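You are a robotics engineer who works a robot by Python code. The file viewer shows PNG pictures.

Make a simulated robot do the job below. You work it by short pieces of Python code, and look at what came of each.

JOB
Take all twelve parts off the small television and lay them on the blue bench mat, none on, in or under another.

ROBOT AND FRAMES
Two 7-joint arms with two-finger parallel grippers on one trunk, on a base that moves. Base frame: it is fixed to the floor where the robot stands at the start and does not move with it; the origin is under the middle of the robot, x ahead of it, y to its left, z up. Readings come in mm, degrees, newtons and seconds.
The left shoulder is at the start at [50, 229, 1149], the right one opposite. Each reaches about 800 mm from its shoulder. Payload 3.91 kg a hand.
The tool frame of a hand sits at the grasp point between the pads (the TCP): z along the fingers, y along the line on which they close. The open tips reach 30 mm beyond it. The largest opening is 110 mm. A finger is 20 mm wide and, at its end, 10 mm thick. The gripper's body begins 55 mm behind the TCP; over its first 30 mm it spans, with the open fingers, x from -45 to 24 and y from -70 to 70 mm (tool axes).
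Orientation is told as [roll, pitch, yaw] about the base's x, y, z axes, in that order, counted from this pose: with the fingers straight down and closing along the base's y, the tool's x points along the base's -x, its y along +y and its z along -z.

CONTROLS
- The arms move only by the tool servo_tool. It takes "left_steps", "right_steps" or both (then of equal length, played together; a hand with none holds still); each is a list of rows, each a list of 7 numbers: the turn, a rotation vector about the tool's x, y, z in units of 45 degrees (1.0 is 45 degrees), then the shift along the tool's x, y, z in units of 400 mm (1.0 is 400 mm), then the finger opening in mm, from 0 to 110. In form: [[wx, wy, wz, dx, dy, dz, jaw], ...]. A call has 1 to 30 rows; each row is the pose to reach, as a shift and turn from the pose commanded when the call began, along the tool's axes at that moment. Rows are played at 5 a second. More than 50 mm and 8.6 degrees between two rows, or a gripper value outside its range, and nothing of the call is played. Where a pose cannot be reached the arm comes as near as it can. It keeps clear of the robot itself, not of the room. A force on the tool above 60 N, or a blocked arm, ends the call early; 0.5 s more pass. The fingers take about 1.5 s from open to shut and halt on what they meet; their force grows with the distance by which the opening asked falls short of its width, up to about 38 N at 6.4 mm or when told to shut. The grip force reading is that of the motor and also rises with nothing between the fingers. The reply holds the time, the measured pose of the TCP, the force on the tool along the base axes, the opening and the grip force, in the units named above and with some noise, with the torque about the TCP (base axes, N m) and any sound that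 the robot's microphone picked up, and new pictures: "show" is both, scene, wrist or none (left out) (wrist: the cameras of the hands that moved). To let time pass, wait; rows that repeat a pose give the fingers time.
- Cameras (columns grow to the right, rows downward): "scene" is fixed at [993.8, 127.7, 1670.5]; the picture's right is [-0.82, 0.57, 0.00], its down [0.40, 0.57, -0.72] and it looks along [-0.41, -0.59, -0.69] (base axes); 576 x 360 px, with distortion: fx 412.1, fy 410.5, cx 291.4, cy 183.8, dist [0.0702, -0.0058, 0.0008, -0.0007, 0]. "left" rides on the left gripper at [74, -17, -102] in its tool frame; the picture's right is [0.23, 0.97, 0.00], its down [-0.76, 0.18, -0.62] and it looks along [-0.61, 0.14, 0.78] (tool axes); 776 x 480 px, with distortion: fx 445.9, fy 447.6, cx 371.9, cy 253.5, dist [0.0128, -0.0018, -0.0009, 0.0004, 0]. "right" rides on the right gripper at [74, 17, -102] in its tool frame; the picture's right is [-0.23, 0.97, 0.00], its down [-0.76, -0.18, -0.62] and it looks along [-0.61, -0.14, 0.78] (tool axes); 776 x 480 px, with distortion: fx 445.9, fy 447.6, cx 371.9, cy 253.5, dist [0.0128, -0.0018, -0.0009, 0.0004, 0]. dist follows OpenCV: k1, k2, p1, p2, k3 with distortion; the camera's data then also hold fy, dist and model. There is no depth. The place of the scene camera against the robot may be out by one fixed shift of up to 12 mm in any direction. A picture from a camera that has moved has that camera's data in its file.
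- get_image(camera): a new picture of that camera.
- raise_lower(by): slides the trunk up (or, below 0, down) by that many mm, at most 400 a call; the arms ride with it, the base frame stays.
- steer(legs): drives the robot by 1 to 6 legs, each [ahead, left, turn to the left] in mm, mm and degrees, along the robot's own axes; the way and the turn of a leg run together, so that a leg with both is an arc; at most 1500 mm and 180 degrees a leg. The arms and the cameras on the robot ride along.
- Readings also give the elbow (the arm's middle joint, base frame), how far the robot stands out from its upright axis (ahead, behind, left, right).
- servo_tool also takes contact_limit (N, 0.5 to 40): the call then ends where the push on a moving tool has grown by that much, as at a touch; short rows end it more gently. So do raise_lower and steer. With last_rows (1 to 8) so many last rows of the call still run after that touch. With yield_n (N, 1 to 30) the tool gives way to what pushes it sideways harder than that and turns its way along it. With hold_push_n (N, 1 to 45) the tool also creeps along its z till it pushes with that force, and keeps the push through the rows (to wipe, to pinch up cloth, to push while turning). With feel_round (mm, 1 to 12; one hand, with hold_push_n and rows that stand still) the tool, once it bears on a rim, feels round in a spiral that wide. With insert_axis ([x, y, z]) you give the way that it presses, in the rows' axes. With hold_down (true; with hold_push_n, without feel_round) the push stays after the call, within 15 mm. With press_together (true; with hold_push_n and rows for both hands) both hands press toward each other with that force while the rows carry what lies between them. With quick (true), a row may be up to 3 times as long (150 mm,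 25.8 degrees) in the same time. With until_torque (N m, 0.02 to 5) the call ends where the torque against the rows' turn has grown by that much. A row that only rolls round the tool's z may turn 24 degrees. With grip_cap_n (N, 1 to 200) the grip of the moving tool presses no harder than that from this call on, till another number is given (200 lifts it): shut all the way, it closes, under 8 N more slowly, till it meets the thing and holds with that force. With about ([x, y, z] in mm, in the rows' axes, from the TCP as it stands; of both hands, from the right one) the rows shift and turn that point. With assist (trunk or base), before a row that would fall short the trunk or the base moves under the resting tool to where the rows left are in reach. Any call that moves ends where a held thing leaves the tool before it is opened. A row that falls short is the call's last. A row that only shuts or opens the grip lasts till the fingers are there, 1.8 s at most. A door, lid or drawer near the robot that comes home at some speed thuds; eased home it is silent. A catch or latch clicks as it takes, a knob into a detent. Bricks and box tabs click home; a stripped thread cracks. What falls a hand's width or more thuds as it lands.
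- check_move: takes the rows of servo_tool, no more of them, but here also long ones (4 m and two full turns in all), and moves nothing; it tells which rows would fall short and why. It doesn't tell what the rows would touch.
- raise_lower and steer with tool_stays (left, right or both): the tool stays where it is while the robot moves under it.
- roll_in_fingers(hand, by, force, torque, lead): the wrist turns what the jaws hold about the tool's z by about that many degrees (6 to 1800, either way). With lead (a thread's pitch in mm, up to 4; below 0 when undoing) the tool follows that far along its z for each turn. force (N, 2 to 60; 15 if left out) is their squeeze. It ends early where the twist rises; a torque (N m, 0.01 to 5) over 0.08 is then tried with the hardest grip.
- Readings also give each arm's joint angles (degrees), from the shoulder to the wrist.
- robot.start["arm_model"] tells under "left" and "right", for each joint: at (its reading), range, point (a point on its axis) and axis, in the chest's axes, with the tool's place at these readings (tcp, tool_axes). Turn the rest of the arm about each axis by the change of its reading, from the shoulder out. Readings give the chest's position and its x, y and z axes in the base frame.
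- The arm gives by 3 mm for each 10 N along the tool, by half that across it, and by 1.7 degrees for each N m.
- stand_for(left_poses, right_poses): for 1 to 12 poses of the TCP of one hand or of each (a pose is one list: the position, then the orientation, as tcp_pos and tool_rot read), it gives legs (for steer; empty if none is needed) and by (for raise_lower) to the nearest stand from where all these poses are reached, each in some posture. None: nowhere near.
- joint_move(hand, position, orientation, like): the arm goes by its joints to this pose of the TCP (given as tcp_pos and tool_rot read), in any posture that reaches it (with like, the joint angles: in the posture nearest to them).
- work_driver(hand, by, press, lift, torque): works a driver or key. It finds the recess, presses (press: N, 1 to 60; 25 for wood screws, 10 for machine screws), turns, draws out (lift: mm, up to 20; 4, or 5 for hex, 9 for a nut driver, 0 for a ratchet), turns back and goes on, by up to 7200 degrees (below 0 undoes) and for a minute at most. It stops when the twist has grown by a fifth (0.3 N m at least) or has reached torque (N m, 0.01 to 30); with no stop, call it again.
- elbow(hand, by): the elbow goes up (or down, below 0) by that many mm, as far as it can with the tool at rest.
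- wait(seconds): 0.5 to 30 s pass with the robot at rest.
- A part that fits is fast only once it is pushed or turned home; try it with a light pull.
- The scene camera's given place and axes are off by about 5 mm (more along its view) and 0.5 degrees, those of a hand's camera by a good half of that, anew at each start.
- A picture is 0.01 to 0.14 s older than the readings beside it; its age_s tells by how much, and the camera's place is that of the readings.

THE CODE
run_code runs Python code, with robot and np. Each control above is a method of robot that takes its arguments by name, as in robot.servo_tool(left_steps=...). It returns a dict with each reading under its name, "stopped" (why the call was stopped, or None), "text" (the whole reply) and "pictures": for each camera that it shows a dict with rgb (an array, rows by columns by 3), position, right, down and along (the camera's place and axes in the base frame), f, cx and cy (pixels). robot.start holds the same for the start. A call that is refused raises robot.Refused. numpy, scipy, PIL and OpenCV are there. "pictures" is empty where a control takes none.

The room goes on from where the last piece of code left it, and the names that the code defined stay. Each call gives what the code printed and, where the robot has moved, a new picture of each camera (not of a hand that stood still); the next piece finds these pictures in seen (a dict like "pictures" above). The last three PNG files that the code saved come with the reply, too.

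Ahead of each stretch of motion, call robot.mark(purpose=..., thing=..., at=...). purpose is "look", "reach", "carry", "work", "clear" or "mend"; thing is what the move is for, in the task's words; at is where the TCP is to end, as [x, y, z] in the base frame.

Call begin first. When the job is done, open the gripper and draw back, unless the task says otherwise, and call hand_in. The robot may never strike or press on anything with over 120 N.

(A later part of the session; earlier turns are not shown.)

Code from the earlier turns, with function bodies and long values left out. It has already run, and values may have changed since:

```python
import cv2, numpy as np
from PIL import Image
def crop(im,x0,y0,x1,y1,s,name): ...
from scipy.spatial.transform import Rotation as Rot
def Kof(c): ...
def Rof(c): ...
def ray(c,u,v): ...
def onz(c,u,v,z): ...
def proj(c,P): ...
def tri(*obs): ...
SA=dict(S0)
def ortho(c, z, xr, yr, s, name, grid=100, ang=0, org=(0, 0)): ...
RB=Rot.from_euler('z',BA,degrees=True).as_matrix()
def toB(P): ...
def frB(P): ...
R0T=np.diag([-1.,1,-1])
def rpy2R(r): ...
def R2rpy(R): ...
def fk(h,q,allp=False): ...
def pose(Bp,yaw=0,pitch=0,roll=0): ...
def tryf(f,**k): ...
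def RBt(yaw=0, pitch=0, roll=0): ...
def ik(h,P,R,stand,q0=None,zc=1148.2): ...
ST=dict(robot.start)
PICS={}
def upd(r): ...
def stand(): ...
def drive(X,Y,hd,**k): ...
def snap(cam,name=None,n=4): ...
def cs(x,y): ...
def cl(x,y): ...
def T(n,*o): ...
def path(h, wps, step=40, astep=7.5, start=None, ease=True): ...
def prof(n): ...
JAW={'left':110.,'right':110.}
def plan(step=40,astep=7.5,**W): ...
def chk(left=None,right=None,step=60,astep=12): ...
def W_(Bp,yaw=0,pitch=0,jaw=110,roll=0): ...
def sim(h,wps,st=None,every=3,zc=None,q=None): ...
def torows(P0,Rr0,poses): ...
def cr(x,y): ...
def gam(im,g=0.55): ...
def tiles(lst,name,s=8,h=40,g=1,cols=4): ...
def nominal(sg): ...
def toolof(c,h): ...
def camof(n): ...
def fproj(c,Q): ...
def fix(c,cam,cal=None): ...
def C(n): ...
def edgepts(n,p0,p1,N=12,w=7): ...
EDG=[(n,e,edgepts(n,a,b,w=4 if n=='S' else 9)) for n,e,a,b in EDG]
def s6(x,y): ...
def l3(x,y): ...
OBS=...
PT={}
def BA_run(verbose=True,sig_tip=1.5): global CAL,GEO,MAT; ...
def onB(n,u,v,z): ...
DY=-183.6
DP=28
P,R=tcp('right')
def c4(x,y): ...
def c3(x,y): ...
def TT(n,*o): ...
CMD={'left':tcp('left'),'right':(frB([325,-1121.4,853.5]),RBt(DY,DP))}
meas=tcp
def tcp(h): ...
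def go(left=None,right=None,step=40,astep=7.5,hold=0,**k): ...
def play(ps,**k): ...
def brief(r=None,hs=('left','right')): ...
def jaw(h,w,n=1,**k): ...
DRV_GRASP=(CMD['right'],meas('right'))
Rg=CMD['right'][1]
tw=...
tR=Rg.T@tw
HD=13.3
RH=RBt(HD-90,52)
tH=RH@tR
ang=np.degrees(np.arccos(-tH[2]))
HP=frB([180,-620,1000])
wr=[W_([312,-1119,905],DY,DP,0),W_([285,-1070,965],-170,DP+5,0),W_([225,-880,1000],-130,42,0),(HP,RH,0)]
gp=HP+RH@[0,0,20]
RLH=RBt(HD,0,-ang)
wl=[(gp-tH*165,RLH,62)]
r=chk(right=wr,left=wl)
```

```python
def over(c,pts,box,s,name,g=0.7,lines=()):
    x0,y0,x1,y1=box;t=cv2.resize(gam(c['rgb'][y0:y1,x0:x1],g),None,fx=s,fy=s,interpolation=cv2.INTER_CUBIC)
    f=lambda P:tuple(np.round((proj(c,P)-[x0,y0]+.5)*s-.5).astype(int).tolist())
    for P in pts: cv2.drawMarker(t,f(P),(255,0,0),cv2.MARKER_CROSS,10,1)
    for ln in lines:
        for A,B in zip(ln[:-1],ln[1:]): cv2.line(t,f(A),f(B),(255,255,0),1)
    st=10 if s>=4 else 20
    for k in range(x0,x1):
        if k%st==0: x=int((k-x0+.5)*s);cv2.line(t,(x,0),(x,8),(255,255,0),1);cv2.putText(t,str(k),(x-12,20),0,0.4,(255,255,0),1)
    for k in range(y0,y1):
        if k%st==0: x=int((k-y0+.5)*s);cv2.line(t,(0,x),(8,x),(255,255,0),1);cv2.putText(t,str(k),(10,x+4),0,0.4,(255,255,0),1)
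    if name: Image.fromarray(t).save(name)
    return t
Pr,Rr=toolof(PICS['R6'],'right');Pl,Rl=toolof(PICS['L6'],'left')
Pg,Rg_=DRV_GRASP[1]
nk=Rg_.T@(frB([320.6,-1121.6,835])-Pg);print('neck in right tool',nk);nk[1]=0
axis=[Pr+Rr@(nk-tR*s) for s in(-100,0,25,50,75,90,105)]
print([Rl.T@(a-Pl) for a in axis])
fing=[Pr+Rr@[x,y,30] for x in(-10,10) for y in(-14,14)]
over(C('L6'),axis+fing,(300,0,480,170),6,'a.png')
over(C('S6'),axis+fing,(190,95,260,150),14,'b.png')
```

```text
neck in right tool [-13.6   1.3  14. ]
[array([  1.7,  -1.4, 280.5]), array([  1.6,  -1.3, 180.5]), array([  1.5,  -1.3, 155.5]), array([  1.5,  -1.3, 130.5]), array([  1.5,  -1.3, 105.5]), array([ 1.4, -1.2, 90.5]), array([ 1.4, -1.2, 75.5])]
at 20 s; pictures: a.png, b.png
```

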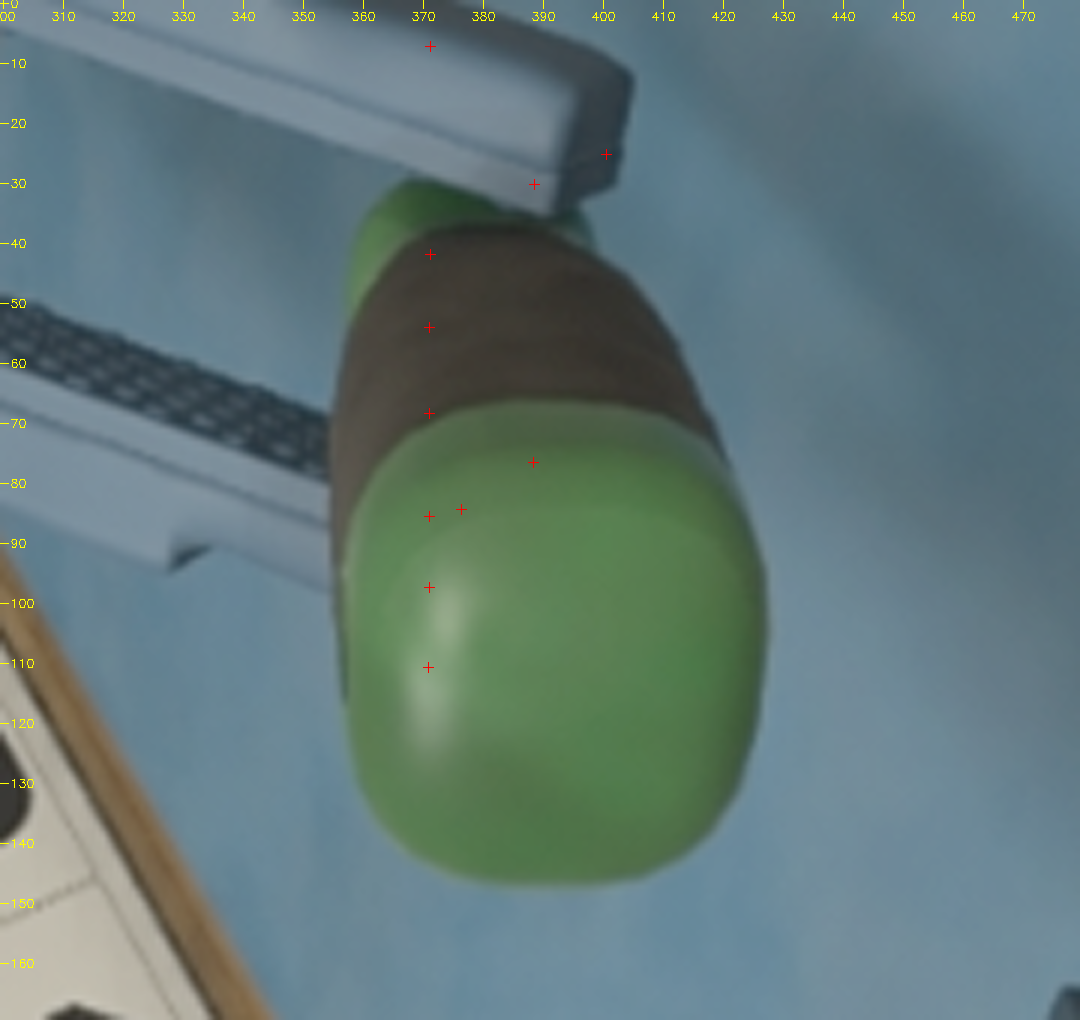

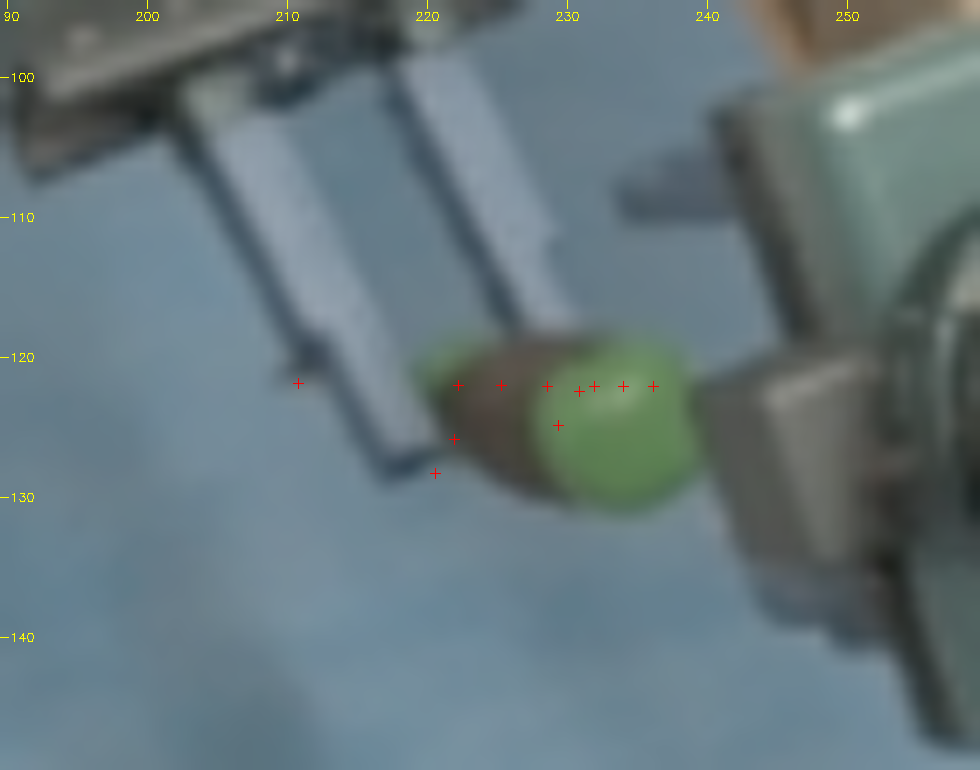

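```python
Pl,Rl=CMD['left']
Rn=Rl@Rot.from_euler('x',3.1,degrees=True).as_matrix();Pn=Pl+Rl@[0,6.8,106]
print(Rl.T@Rn[:,2]*100)
robot.mark(purpose='reach',thing='screwdriver',at=Pn.tolist())
go(left=[(Pn-Rn[:,2]*70,Rn,58),(Pn,Rn,48)],step=22)
a=snap('left','L7');b=snap('right','R7');crop(a['rgb'],250,0,520,340,3,'a.png')
```

```text
[-0.  -5.4 99.9]
left B [ 165.2 -551.5 1012. ] rpyB [-62.9   0.   13.5] err [1.3 0.2 0.4] [ 2.  -1.3  1.5] F [0.5 0.2 0.7] M [0.0, 0.0, -0.01] w 47.8 g 0.2 q [55, 14, -54, 94, 85, -58, 59]
at 22 s; pictures: scene, left, a.png
```

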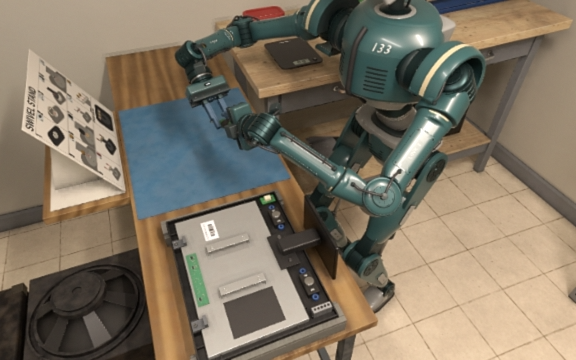

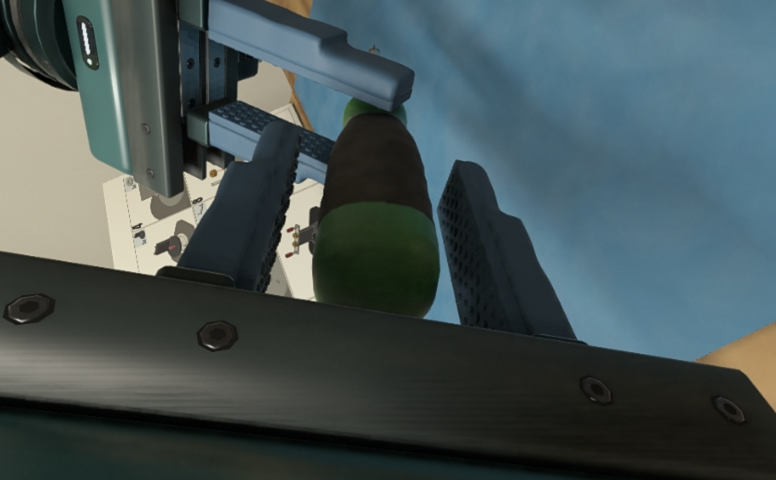

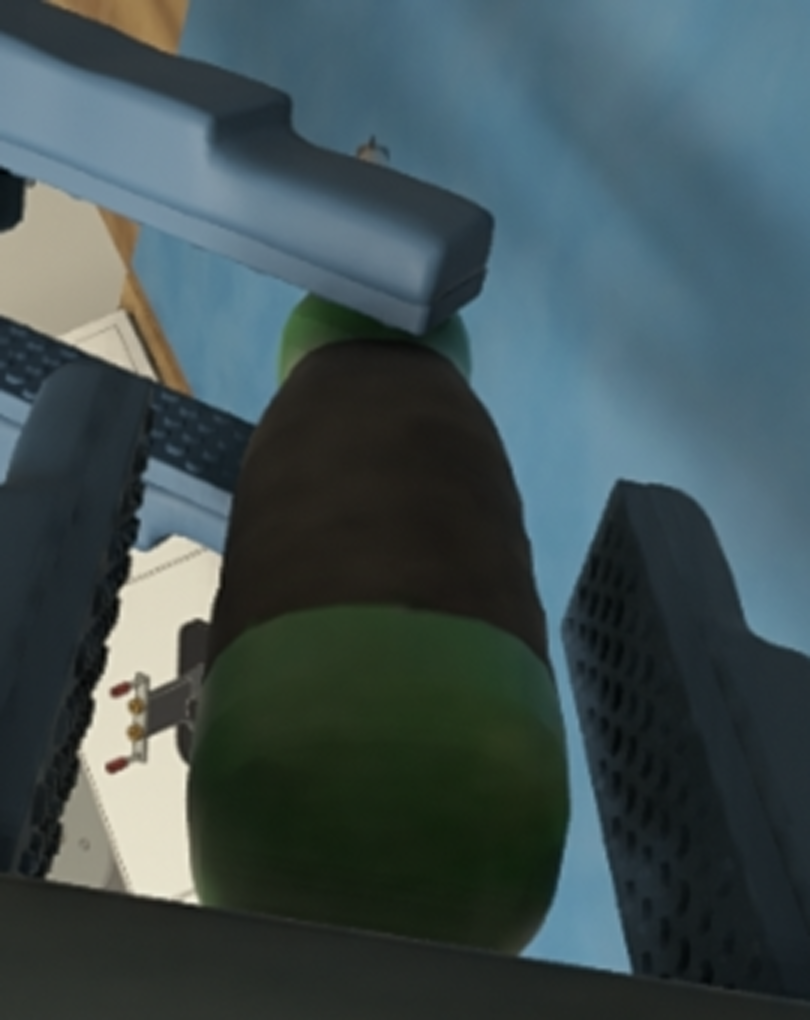

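```python
Pl,Rl=toolof(PICS['L7'],'left');print([proj(C('L7'),Pl+Rl@[0,0,z]) for z in(-20,0,70,175)])
robot.mark(purpose='reach',thing='screwdriver',at=CMD['left'][0].tolist())
r=jaw('left',0);brief(None,('right',))
if 22<ST['left_grip_width']<38:
    HAND=dict(left=CMD['left'],right=CMD['right'])
    Pr,Rr=CMD['right']
    robot.mark(purpose='clear',thing='screwdriver',at=(Pr-Rr[:,2]*60).tolist())
    jaw('right',46)
    a=snap('left','L8');crop(a['rgb'],250,0,520,340,3,'a.png')
    brief(None,('left',))
```

```text
[array([374.2, 271. ]), array([373.9, 222.5]), array([373.2, 120.3]), array([372.8,  47.9])]
left B [ 165.2 -551.2 1011.8] rpyB [-62.9   0.   13.5] err [1.3 0.5 0.2] [ 2.  -1.1  1.3] F [-0.2  0.3  0.8] M [0.04, 0.01, 0.0] w 28.8 g 37.6 q [55, 14, -54, 94, 85, -58, 59]
right B [ 181.4 -619.8 1001.3] rpyB [ -0.6  51.9 -77.4] err [1.4 0.2 1.3] [ 0.9 -0.   0.5] F [-0.1 -1.2 -1. ] M [-0.01, 0.01, 0.0] w 26.4 g 38.0 q [55, 58, -50, 101, -63, 72, -58]
right B [ 181.4 -619.8 1001.3] rpyB [ -0.6  51.9 -77.4] err [1.4 0.2 1.3] [ 0.9 -0.1  0.5] F [ 0.8 -0.3  0.6] M [0.02, 0.0, -0.01] w 46.3 g 0.1 q [55, 58, -50, 101, -63, 72, -58]
left B [ 165.3 -551.5 1011.8] rpyB [-62.8   0.   13.5] err [1.4 0.3 0.2] [ 2.  -1.3  1.3] F [-0.7  1.2  0.9] M [0.06, 0.01, 0.01] w 28.8 g 37.9 q [55, 14, -54, 94, 85, -58, 59]
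at 23 s; pictures: scene, right, left, a.png
```

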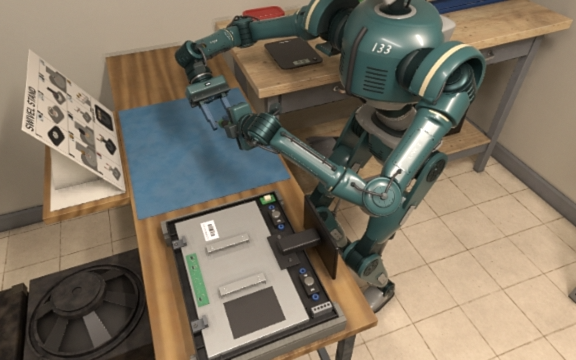

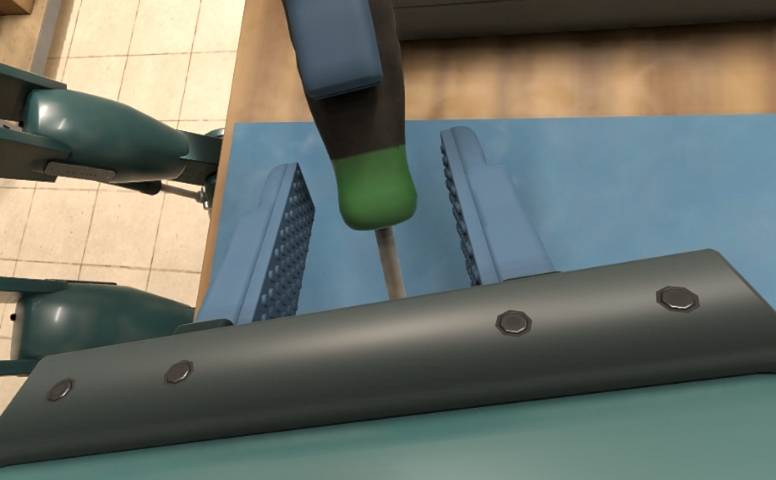

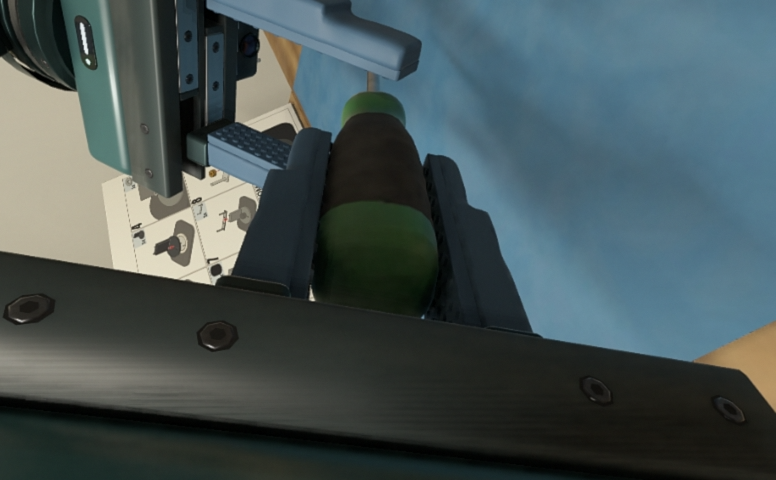

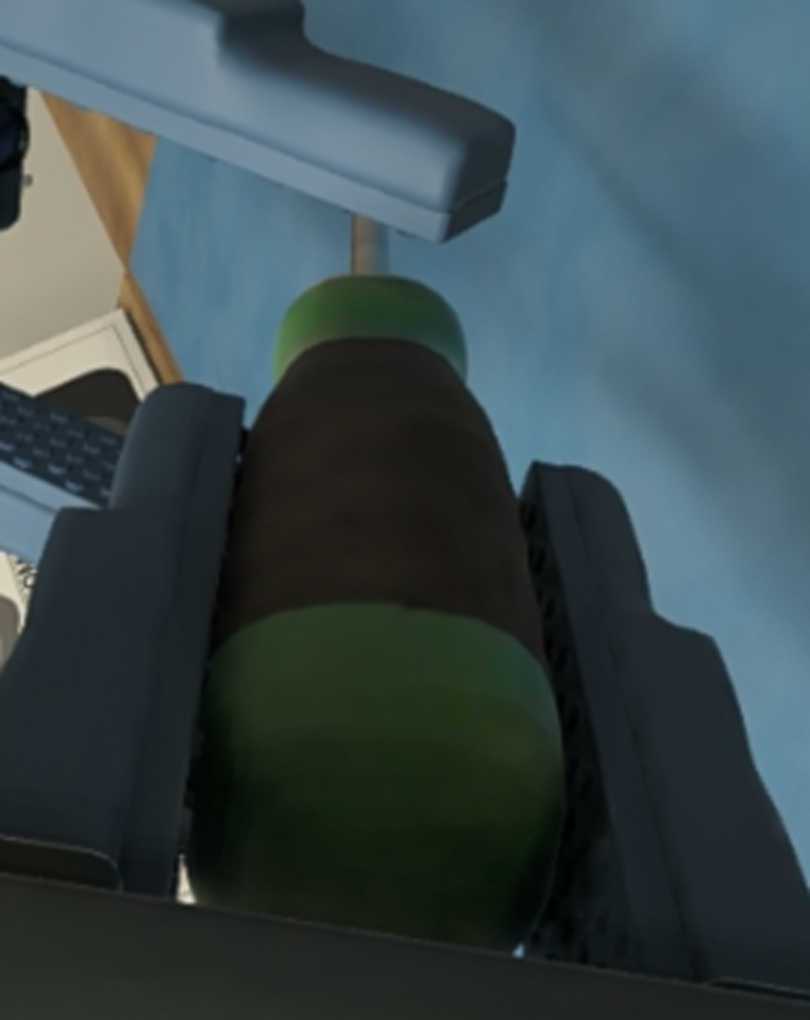

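```python
Pr,Rr=CMD['right']
go(right=[(Pr-Rr[:,2]*65,Rr,50)],step=30)
a=snap('left','L9');b=snap('right','R9');s=snap('scene','S9')
def rebase(fn):
    b={h:meas(h) for h in CMD};r=fn()
    for h in CMD:
        P,R=meas(h);dR=R@b[h][1].T;CMD[h]=(P+dR@(CMD[h][0]-b[h][0]),dR@CMD[h][1])
    brief(r);return r
A_=(-292,-490,-32)
for nm,P in dict(sR=[148,-250,1060],sL=[148,-178,1060],fL=[380,-105,1060],fR=[380,-329,1060]).items():
    for yaw in (0,-32): print(nm,yaw,*ik('left',frB(P),RBt(yaw),A_,zc=1223))
robot.mark(purpose='carry',thing='screwdriver',at=frB([148,-250,1075]).tolist())
rebase(lambda:upd(robot.raise_lower(by=70)))
rebase(lambda:drive(*A_))
crop(a['rgb'],330,20,420,130,8,'a.png')
```

```text
right B [ 192.8 -671.2 1041.3] rpyB [ -0.6  52.  -77.5] err [ 1.  -1.3  1.3] [2.6 0.3 0.4] F [-0.   0.6  0.3] M [-0.0, 0.01, -0.02] w 50.4 g 0.1 q [57, 63, -46, 97, -57, 80, -61]
sR 0 [ 89.7 110.5 -83.7 131.6  94.  -94.4  53.2] 0.0 [ -47.1  -22.5 1225.7]
sR -32 [ 90.  110.5 -84.  131.6  94.  -94.5  21.2] 0.0 [ -47.   -22.5 1225.1]
sL 0 [ 93.1 120.7 -86.2 126.   92.5 -96.2  37.4] 0.0 [-101.1  -12.9 1216.6]
sL -32 [ 93.4 120.7 -86.3 126.   92.5 -96.4   5.4] 0.0 [-101.1  -13.  1215.8]
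fL 0 [ 80.6  83.2 -72.8  57.8  84.8 -96.1   6.2] 0.0 [  81.   -92.8 1219.8]
fL -32 [ 80.8  83.2 -73.   57.8  84.9 -96.1 -25.8] 0.0 [  81.   -92.8 1219.9]
fR 0 [ 78.4  66.8 -68.   74.8  82.5 -99.6  38.5] 0.0 [ 135.8 -160.1 1202.3]
fR -32 [ 79.   66.9 -68.9  74.8  82.9 -99.4   6.6] 0.0 [ 135.8 -159.8 1203.5]
left B [ 165.  -551.7 1082.1] rpyB [-62.8   0.   13.5] err [1.4 0.4 0.2] [ 2.3 -0.6 -0.1] F [ 0.5  0.9 -1.3] M [0.05, 0.03, 0.0] w 28.8 g 37.7 q [56, 14, -55, 94, 86, -57, 59]
right B [ 192.5 -669.6 1108.9] rpyB [ -0.7  52.  -77.6] err [ 1.  -1.3  1.3] [ 2.3 -0.5  1.2] F [ 0.   0.4 -0.2] M [0.02, 0.0, -0.01] w 50.4 g 0.1 q [58, 64, -48, 97, -56, 79, -61]
stand [-292.  -493.8  -31.9]
left B [  32.8 -831.3 1082. ] rpyB [-62.8   0.  -31.9] err [ 1.2 -0.7  0.2] [ 0.1 -0.9  0.7] F [ 1.  -0.2 -0.8] M [0.03, -0.01, 0.01] w 28.8 g 37.6 q [56, 14, -55, 94, 86, -57, 59]
right B [ -33.  -934.2 1110.2] rpyB [  -0.5   52.  -122.8] err [-0.3 -1.7  1.3] [ 0.3 -0.7  1.1] F [-0.   0.2  0.5] M [0.0, 0.03, -0.03] w 50.4 g 0.1 q [58, 64, -48, 97, -56, 79, -61]
at 29 s; pictures: scene, right, left, a.png
```

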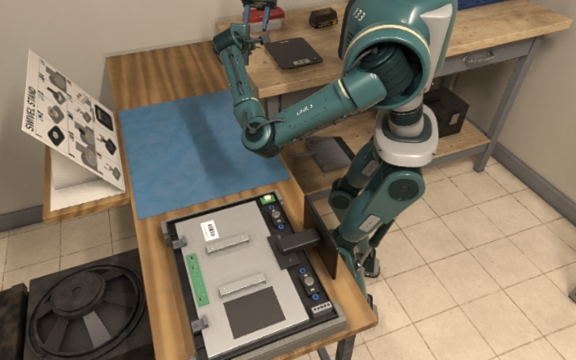

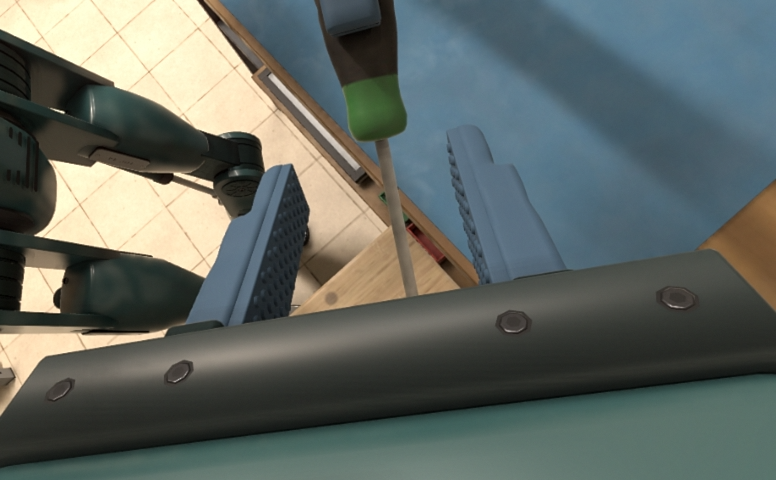

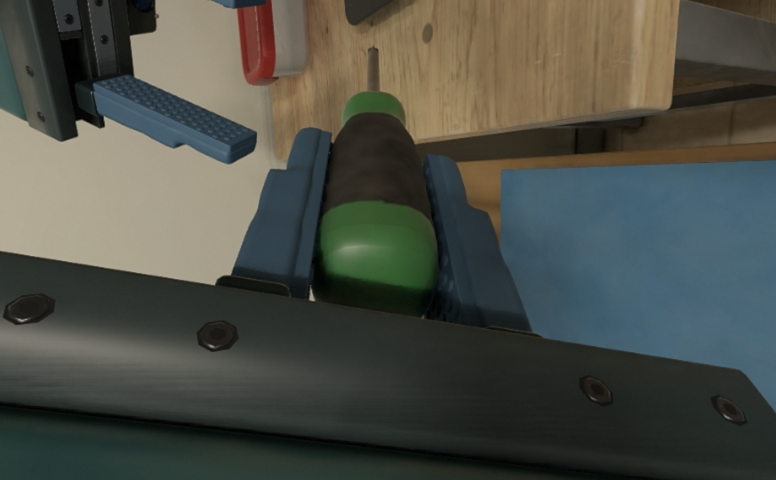

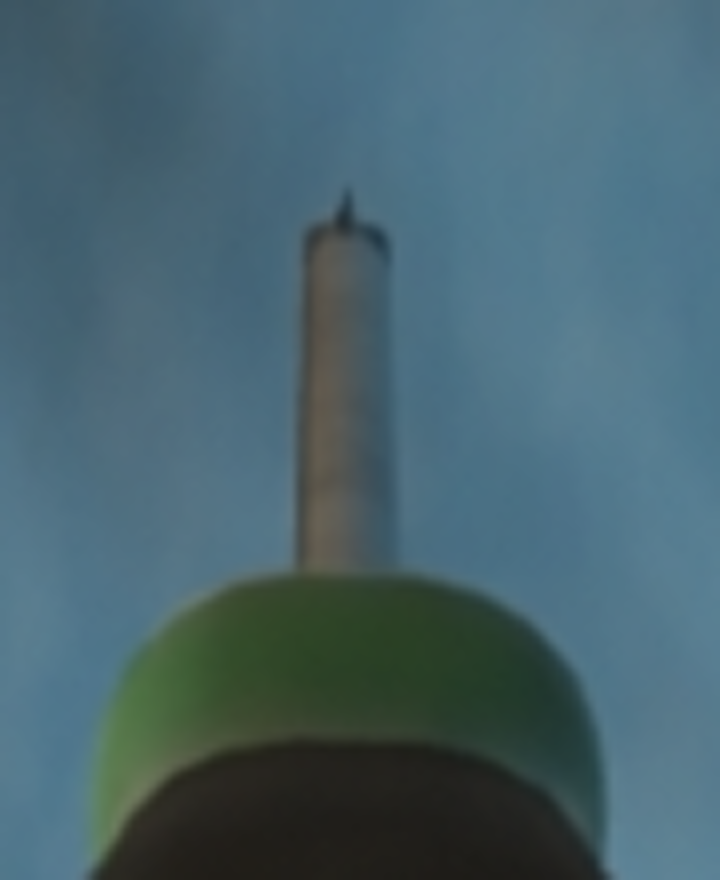

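```python
a=snap('left','L10');b=snap('right','R10')
def inT(n,u,v,Pl,Rl,ax,val):
    o,d=ray(C(n),u,v);o=Rl.T@(o-Pl);d=Rl.T@d;return o+d*(val-o[ax])/d[ax]
for ln,rn in(('L9','R9'),('L10','R10')):
    Pl,Rl=toolof(PICS[ln],'left');print([inT(rn,u,v,Pl,Rl,1,0) for u,v in[(381.5,139.5),(410,295)]],[inT(ln,373.1,44,Pl,Rl,2,z) for z in(165,170,175,180)])
tiles([(PICS['R9'],381,140),(PICS['R9'],408,280),(b,381,140),(b,408,280)],'a.png',8,22,0.8,4)
SR=PT['screwR'].copy();SL=PT['screwL'].copy();print(SR,SL)
wl=[W_([75,-720,1105],-32,0,0,-45),W_([140,-440,1110],-32,0,0,-8),W_([SR[0],SR[1]-15,1098],-32,0,0),W_([SR[0],SR[1],1078],-32,0,0)]
r=chk(left=wl);sim('left',wl,every=2)
```

```text
[array([ 0.6,  0. , 73.2]), array([  2.3,   0. , 148.5])] [array([  4.4,  -0.9, 165. ]), array([  3.2,  -0.6, 170. ]), array([  2.1,  -0.3, 175. ]), array([  0.9,  -0. , 180. ])]
[array([ 0.8,  0. , 73.1]), array([  2.4,   0. , 147.8])] [array([  4.4,  -0.9, 165. ]), array([  3.2,  -0.6, 170. ]), array([  2.1,  -0.3, 175. ]), array([  0.9,  -0. , 180. ])]
[ 147.7 -250.9  877.1] [ 147.8 -178.4  876.7]
12 every row is in reach
2 [  58.8 -761.1 1096.4] [ 60  25 -54 104  88 -69  65] 0.0 [ 150. -361. 1090.]
4 [  82.  -689.8 1105.5] [ 64  35 -53 111  92 -79  68] 0.0 [ 164. -314. 1118.]
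6 [  99.2 -615.7 1106.9] [ 66  45 -51 117  97 -87  68] 0.0 [ 164. -261. 1139.]
8 [ 116.4 -541.7 1108.2] [ 67  56 -49 123 100 -95  65] 0.0 [ 153. -209. 1161.]
10 [ 133.6 -467.6 1109.5] [  67   67  -48  126  102 -102   59] 0.0 [ 130. -158. 1182.]
12 [ 142.1 -392.5 1106.7] [  65   82  -47  130  103 -102   49] 0.0 [  81.  -97. 1211.]
14 [ 145.4 -316.7 1101.5] [ 64 100 -51 132 104 -96  34] 0.0 [   8.  -48. 1251.]
16 [ 147.7 -250.9 1078. ] [ 64 114 -61 131 101 -87  19] 0.0 [ -55.  -29. 1278.]
at 29 s; pictures: scene, a.png
```

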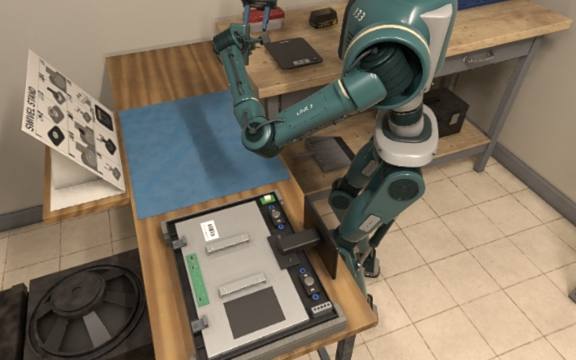

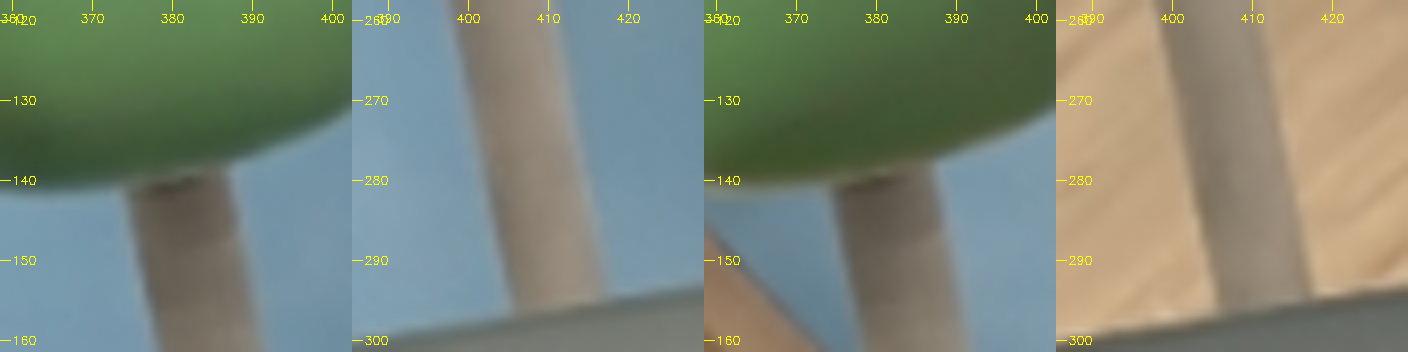

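```python
TIP=np.array([2.0,-0.3,174.])
def Wtip(Bp,yaw=-32,jaw=0): R=RBt(yaw);return (frB(Bp)-R@TIP,R,jaw)
robot.mark(purpose='carry',thing='screwdriver',at=Wtip(SR+[0,0,24])[0].tolist())
go(left=wl[:2]+[Wtip(SR+[0,-20,45]),Wtip(SR+[0,0,24])])
a=snap('left','L11');s=snap('scene','S11')
P,R=toolof(a,'left')
over(C('L11'),[frB(SR),frB(SL),P+R@TIP],(300,0,520,130),6,'a.png')
over(C('S11'),[frB(SR),frB(SL),P+R@TIP],(240,180,330,280),10,'b.png')
```

```text
left B [ 148.7 -252.4 1075.3] rpyB [ -0.2  -0.1 -31.8] err [-0.8 -0.7  0.2] [-2.2  0.3 -0.3] F [ 0.7  0.2 -1.3] M [0.0, -0.02, 0.01] w 28.8 g 38.1 q [60, 114, -58, 131, 102, -85, 19]
at 33 s; pictures: scene, left, a.png, b.png
```

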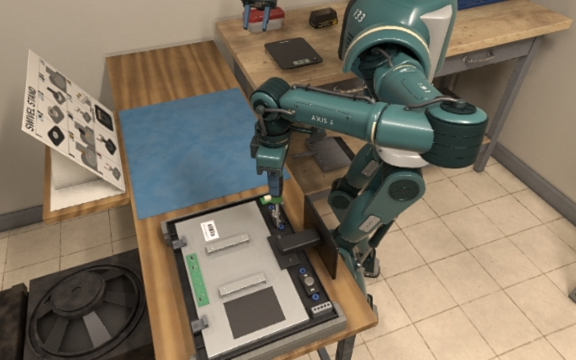

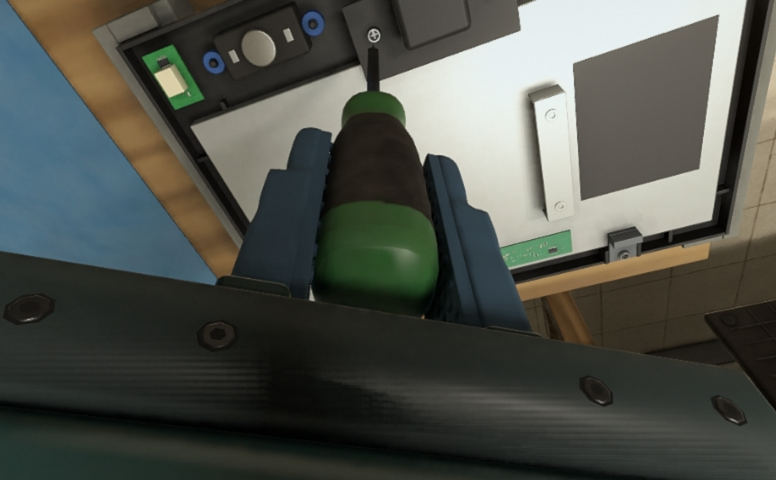

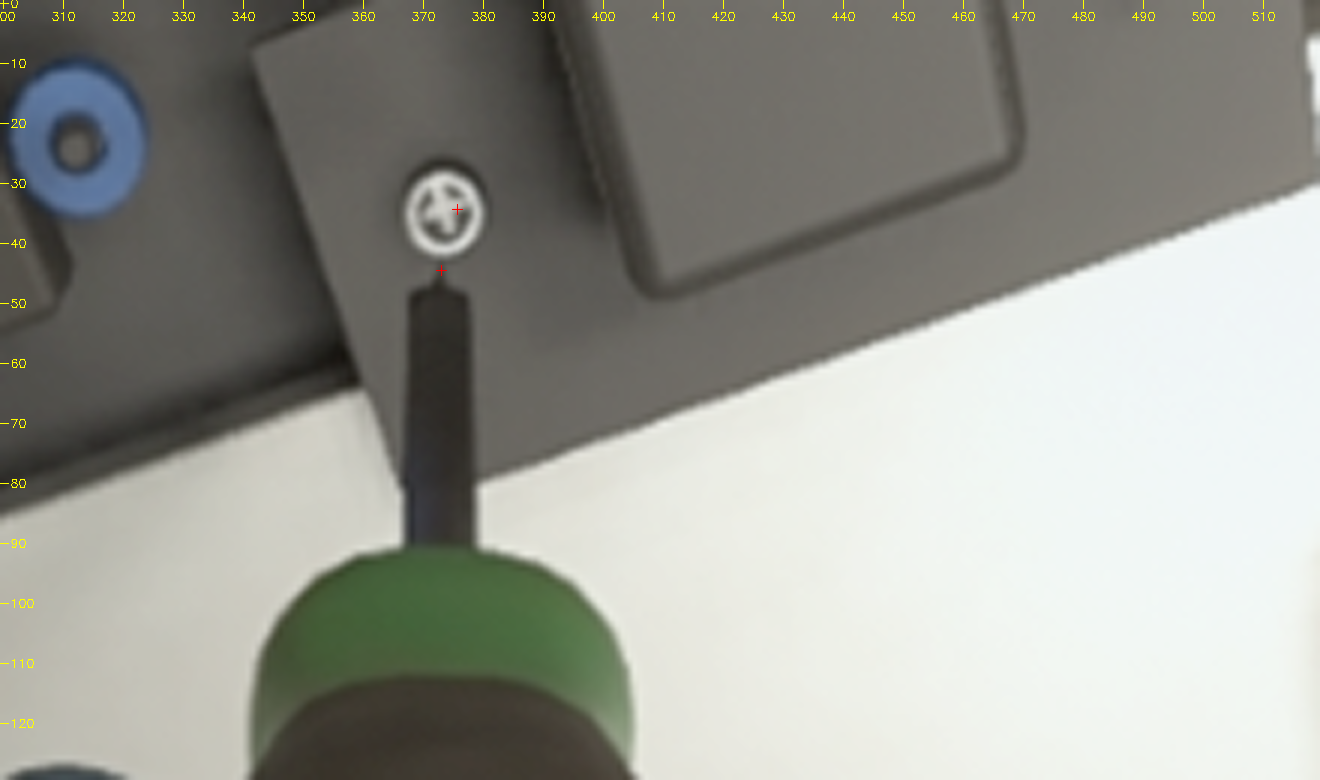

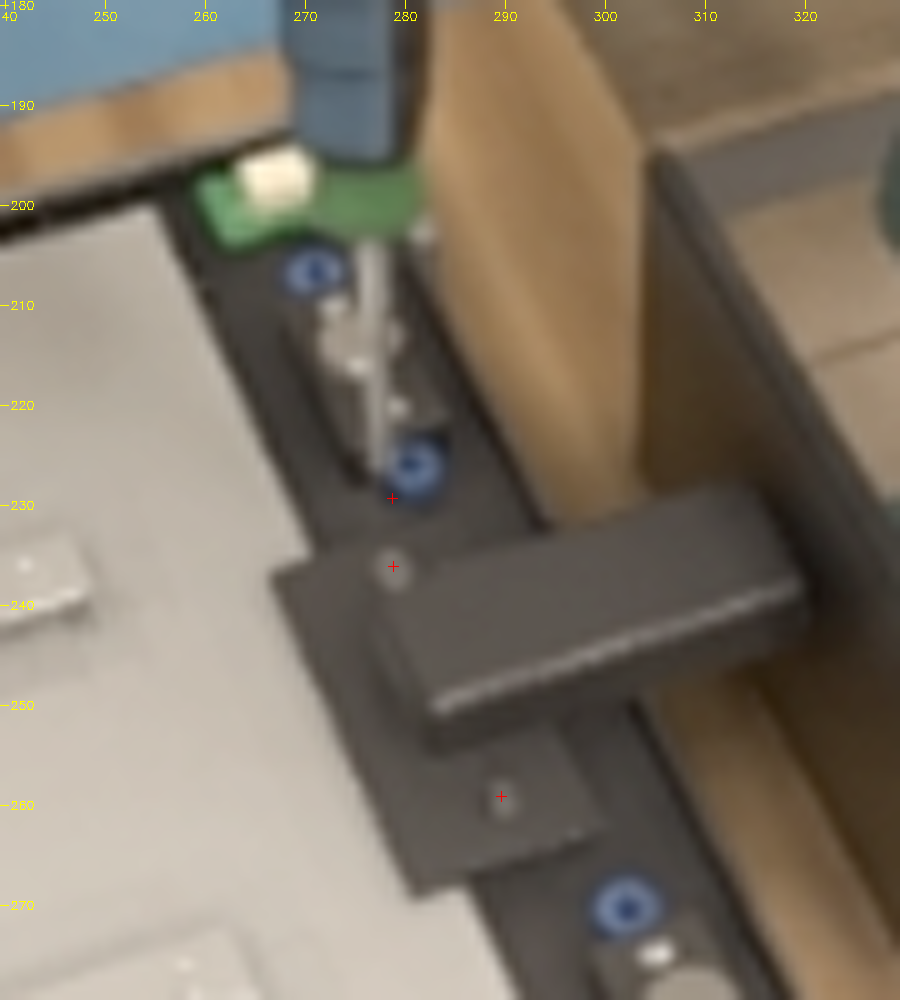

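```python
L11=PICS['L11']
tiles([(L11,213,62),(L11,258,48),(L11,191,126),(L11,573,63),(L11,551,115),(L11,560,206),(L11,625,250),(L11,581,200),(L11,170,70),(L11,718,20),(L11,700,168),(L11,545,95)],'a.png',7,25,0.8,4)
tiles([(SA,cs(158,387)[1],cs(158,387)[2]),(SA,cs(275,873)[1],cs(275,873)[2]),(SA,223,316),(SA,235,338),(SA,285,318),(SA,225,289),(SA,259,278),(SA,321,310)],'b.png',12,14,0.8,4)
```

```text
at 33 s; pictures: a.png, b.png
```

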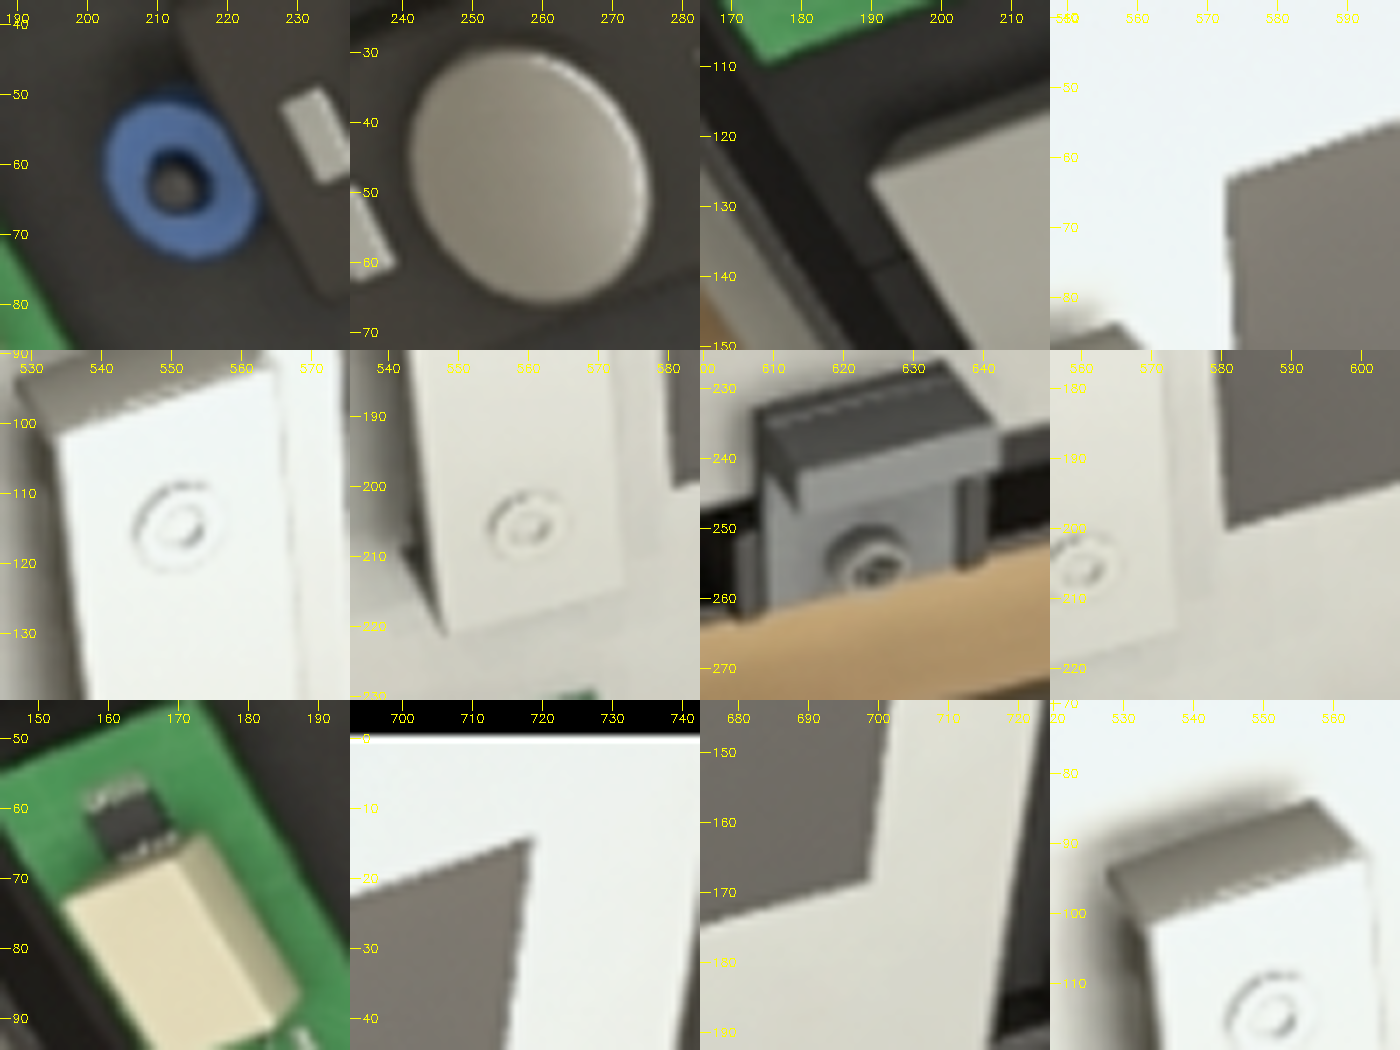

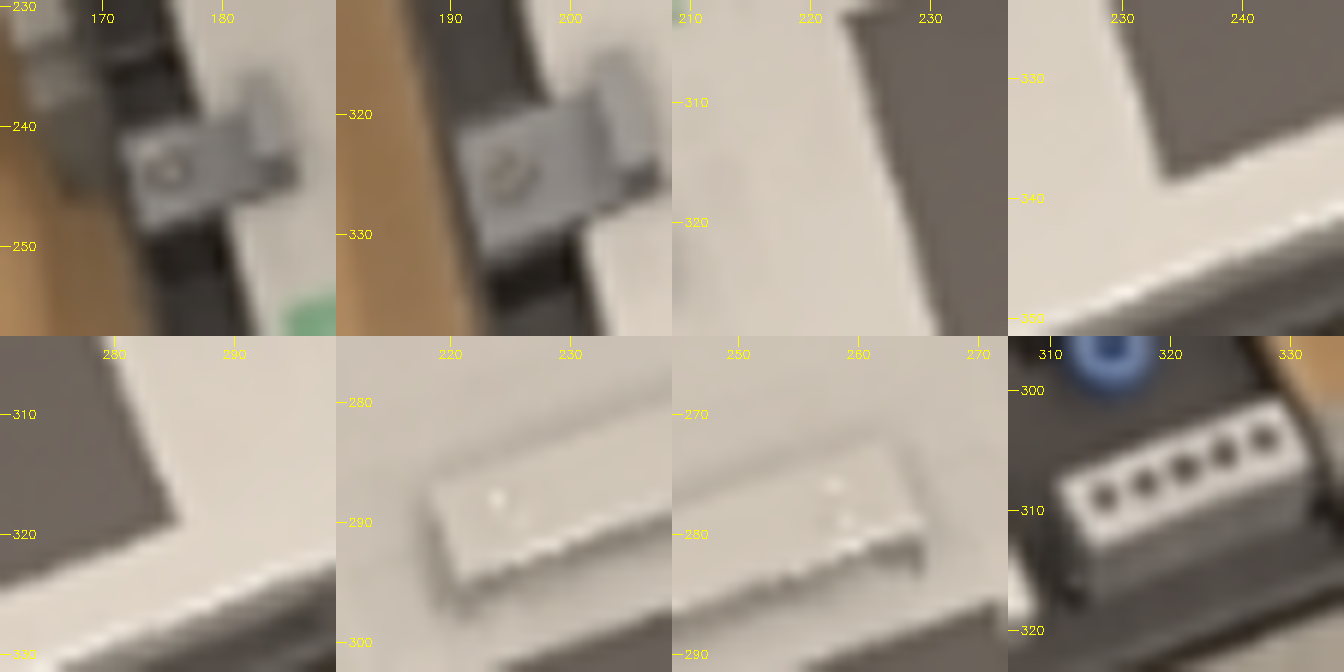

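```python
for k,uv in dict(screwR=(373.6,35),grom2=(312.5,22.4),grom1=(213.3,62.3),magnetR=(258.2,47.6),panelNR=(189.7,126.5),plateNR=(341.5,7.5),dark=(572.7,63.2)).items(): OBS[k].append(('L11',)+uv)
OBS['dark2']=[('L11',580.7,200.2),('S',222.7,302.7)];OBS['dark3']=[('L11',698.7,168.3),('S',233.9,338.9)];OBS['dark4']=[('L11',718.6,13.8),('S',285.4,319)]
OBS['fscrewL']=[('L11',625,255.7),('S',195.2,324.7)]
OBS['barLfar']=[('L11',560.3,205.8),('L2',698,307),('S',224.3,288.7)]
BA_run()
TIP=np.array([0.5,-0.3,174.])
def screw_in(n,u,v,z): return onB(n,u,v,z)
zs=PT['screwR'][2];tgt=onB('L11',373.6,35,zs);off=(toolof(PICS['L11'],'left')[0]-CMD['left'][0])@RB;print(tgt,off)
robot.mark(purpose='work',thing='stand screw',at=Wtip(tgt)[0].tolist())
go(left=[Wtip(tgt-off+[0,0,7])],step=12)
a=snap('left','L12');s=snap('scene','S12');P,R=toolof(a,'left')
over(C('L12'),[frB(tgt),P+R@TIP,P+R@(TIP+[0,0,7])],(340,10,410,80),12,'a.png')
over(C('S12'),[frB(tgt),P+R@TIP],(260,210,300,250),20,'b.png')
```

```text
scene [-9.18, 5.26, -1.47, 0.17, 0.15, -0.24] [3.26, 3.08, 3.72, 0.16, 0.16, 0.16]
left [-0.1, 4.48, 4.46, 0.02, 0.2, -0.26] [0.26, 1.0, 1.36, 0.15, 0.06, 0.05]
right [-0.04, 4.4, -2.86, 0.37, 0.19, 0.16] [0.25, 1.02, 1.4, 0.15, 0.05, 0.07]
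mat [  822.7    24.6   461.6  -491.6 -1039.1     0. ] [1.6 0.7 1.4 0.4 0.3 0.1] geo [ 29.5   9.7   1.1  -0.   24.  -65.2  25.   45.6] [1.3 0.1 0.4 0.5 0.7 1.5 0.3 0.5] cost 234.1
screwR [ 146.5 -251.7  878.3] [0.5 0.4 1.7]
screwL [ 146.4 -179.4  878.2] [0.9 0.8 2. ]
grom1 [ 129.2 -356.   872.2] [0.5 0.4 1.7]
grom2 [ 129.1 -285.7  871.4] [0.5 0.4 1.7]
grom3 [ 129.2 -145.3  871. ] [0.8 0.8 2. ]
magnetR [ 129.  -320.9  882.3] [0.5 0.4 1.7]
plateFR [ 173.8 -265.   873. ] [0.7 0.6 1.8]
plateFL [ 173.9 -165.1  872.9] [1.  0.8 2.1]
plateNL [ 126.5 -166.4  872.6] [0.8 0.8 2. ]
plateNR [ 126.6 -265.3  873.9] [0.5 0.5 1.7]
dark [ 206.9 -134.8  869.5] [0.6 0.6 1.9]
IRc [ 111.4 -374.1  871.6] [0.5 0.5 1.8]
panelNR [ 161.4 -395.4  871.5] [0.5 0.5 1.8]
tabR1 [ 129.2 -339.6  876.6] [0.6 0.5 1.8]
tabR2 [ 129.3 -301.6  876.4] [0.6 0.6 1.8]
benchc [ 13.6   0.8 816.1] [0.8 1.3 2.2]
dneck [  320.5 -1121.6   834.6] [0.7 0.3 2.2]
dblack [  235.2 -1116.2   828.6] [1.  0.5 2.9]
ringL [  345.6 -1111.9   844.8] [0.8 0.5 2.9]
ringR [  344.2 -1135.2   844.3] [0.8 0.3 3.1]
dark2 [ 317.5 -135.   868.9] [1.2 0.7 2.2]
dark3 [317.1 -49.7 869. ] [1.1 0.9 2.1]
dark4 [206.7 -49.9 869.6] [0.8 0.8 2.1]
fscrewL [ 381.7 -104.3  876.3] [1.4 0.8 2.2]
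barLfar [ 303.8 -154.9  885.9] [1.4 0.7 2.3]
big: [('fingleft', np.float64(1.8)), ('dneckS', np.float64(-1.7)), ('dneckR3', np.float64(3.4)), ('barLfarL2', np.float64(-75.0)), ('barLfarS', np.float64(2.7))]
[ 146.4 -251.7  878.3] [-0.8 -0.7  0.2]
left B [ 146.7 -251.9 1057.9] rpyB [ -0.2  -0.  -31.7] err [-1.  -0.8 -1.2] [-0.1 -1.  -0.6] F [ 1.1 -0.4 -2.1] M [-0.0, 0.01, 0.02] w 28.8 g 38.3 q [59, 115, -61, 132, 100, -82, 20]
at 33 s; pictures: scene, left, a.png, b.png
```

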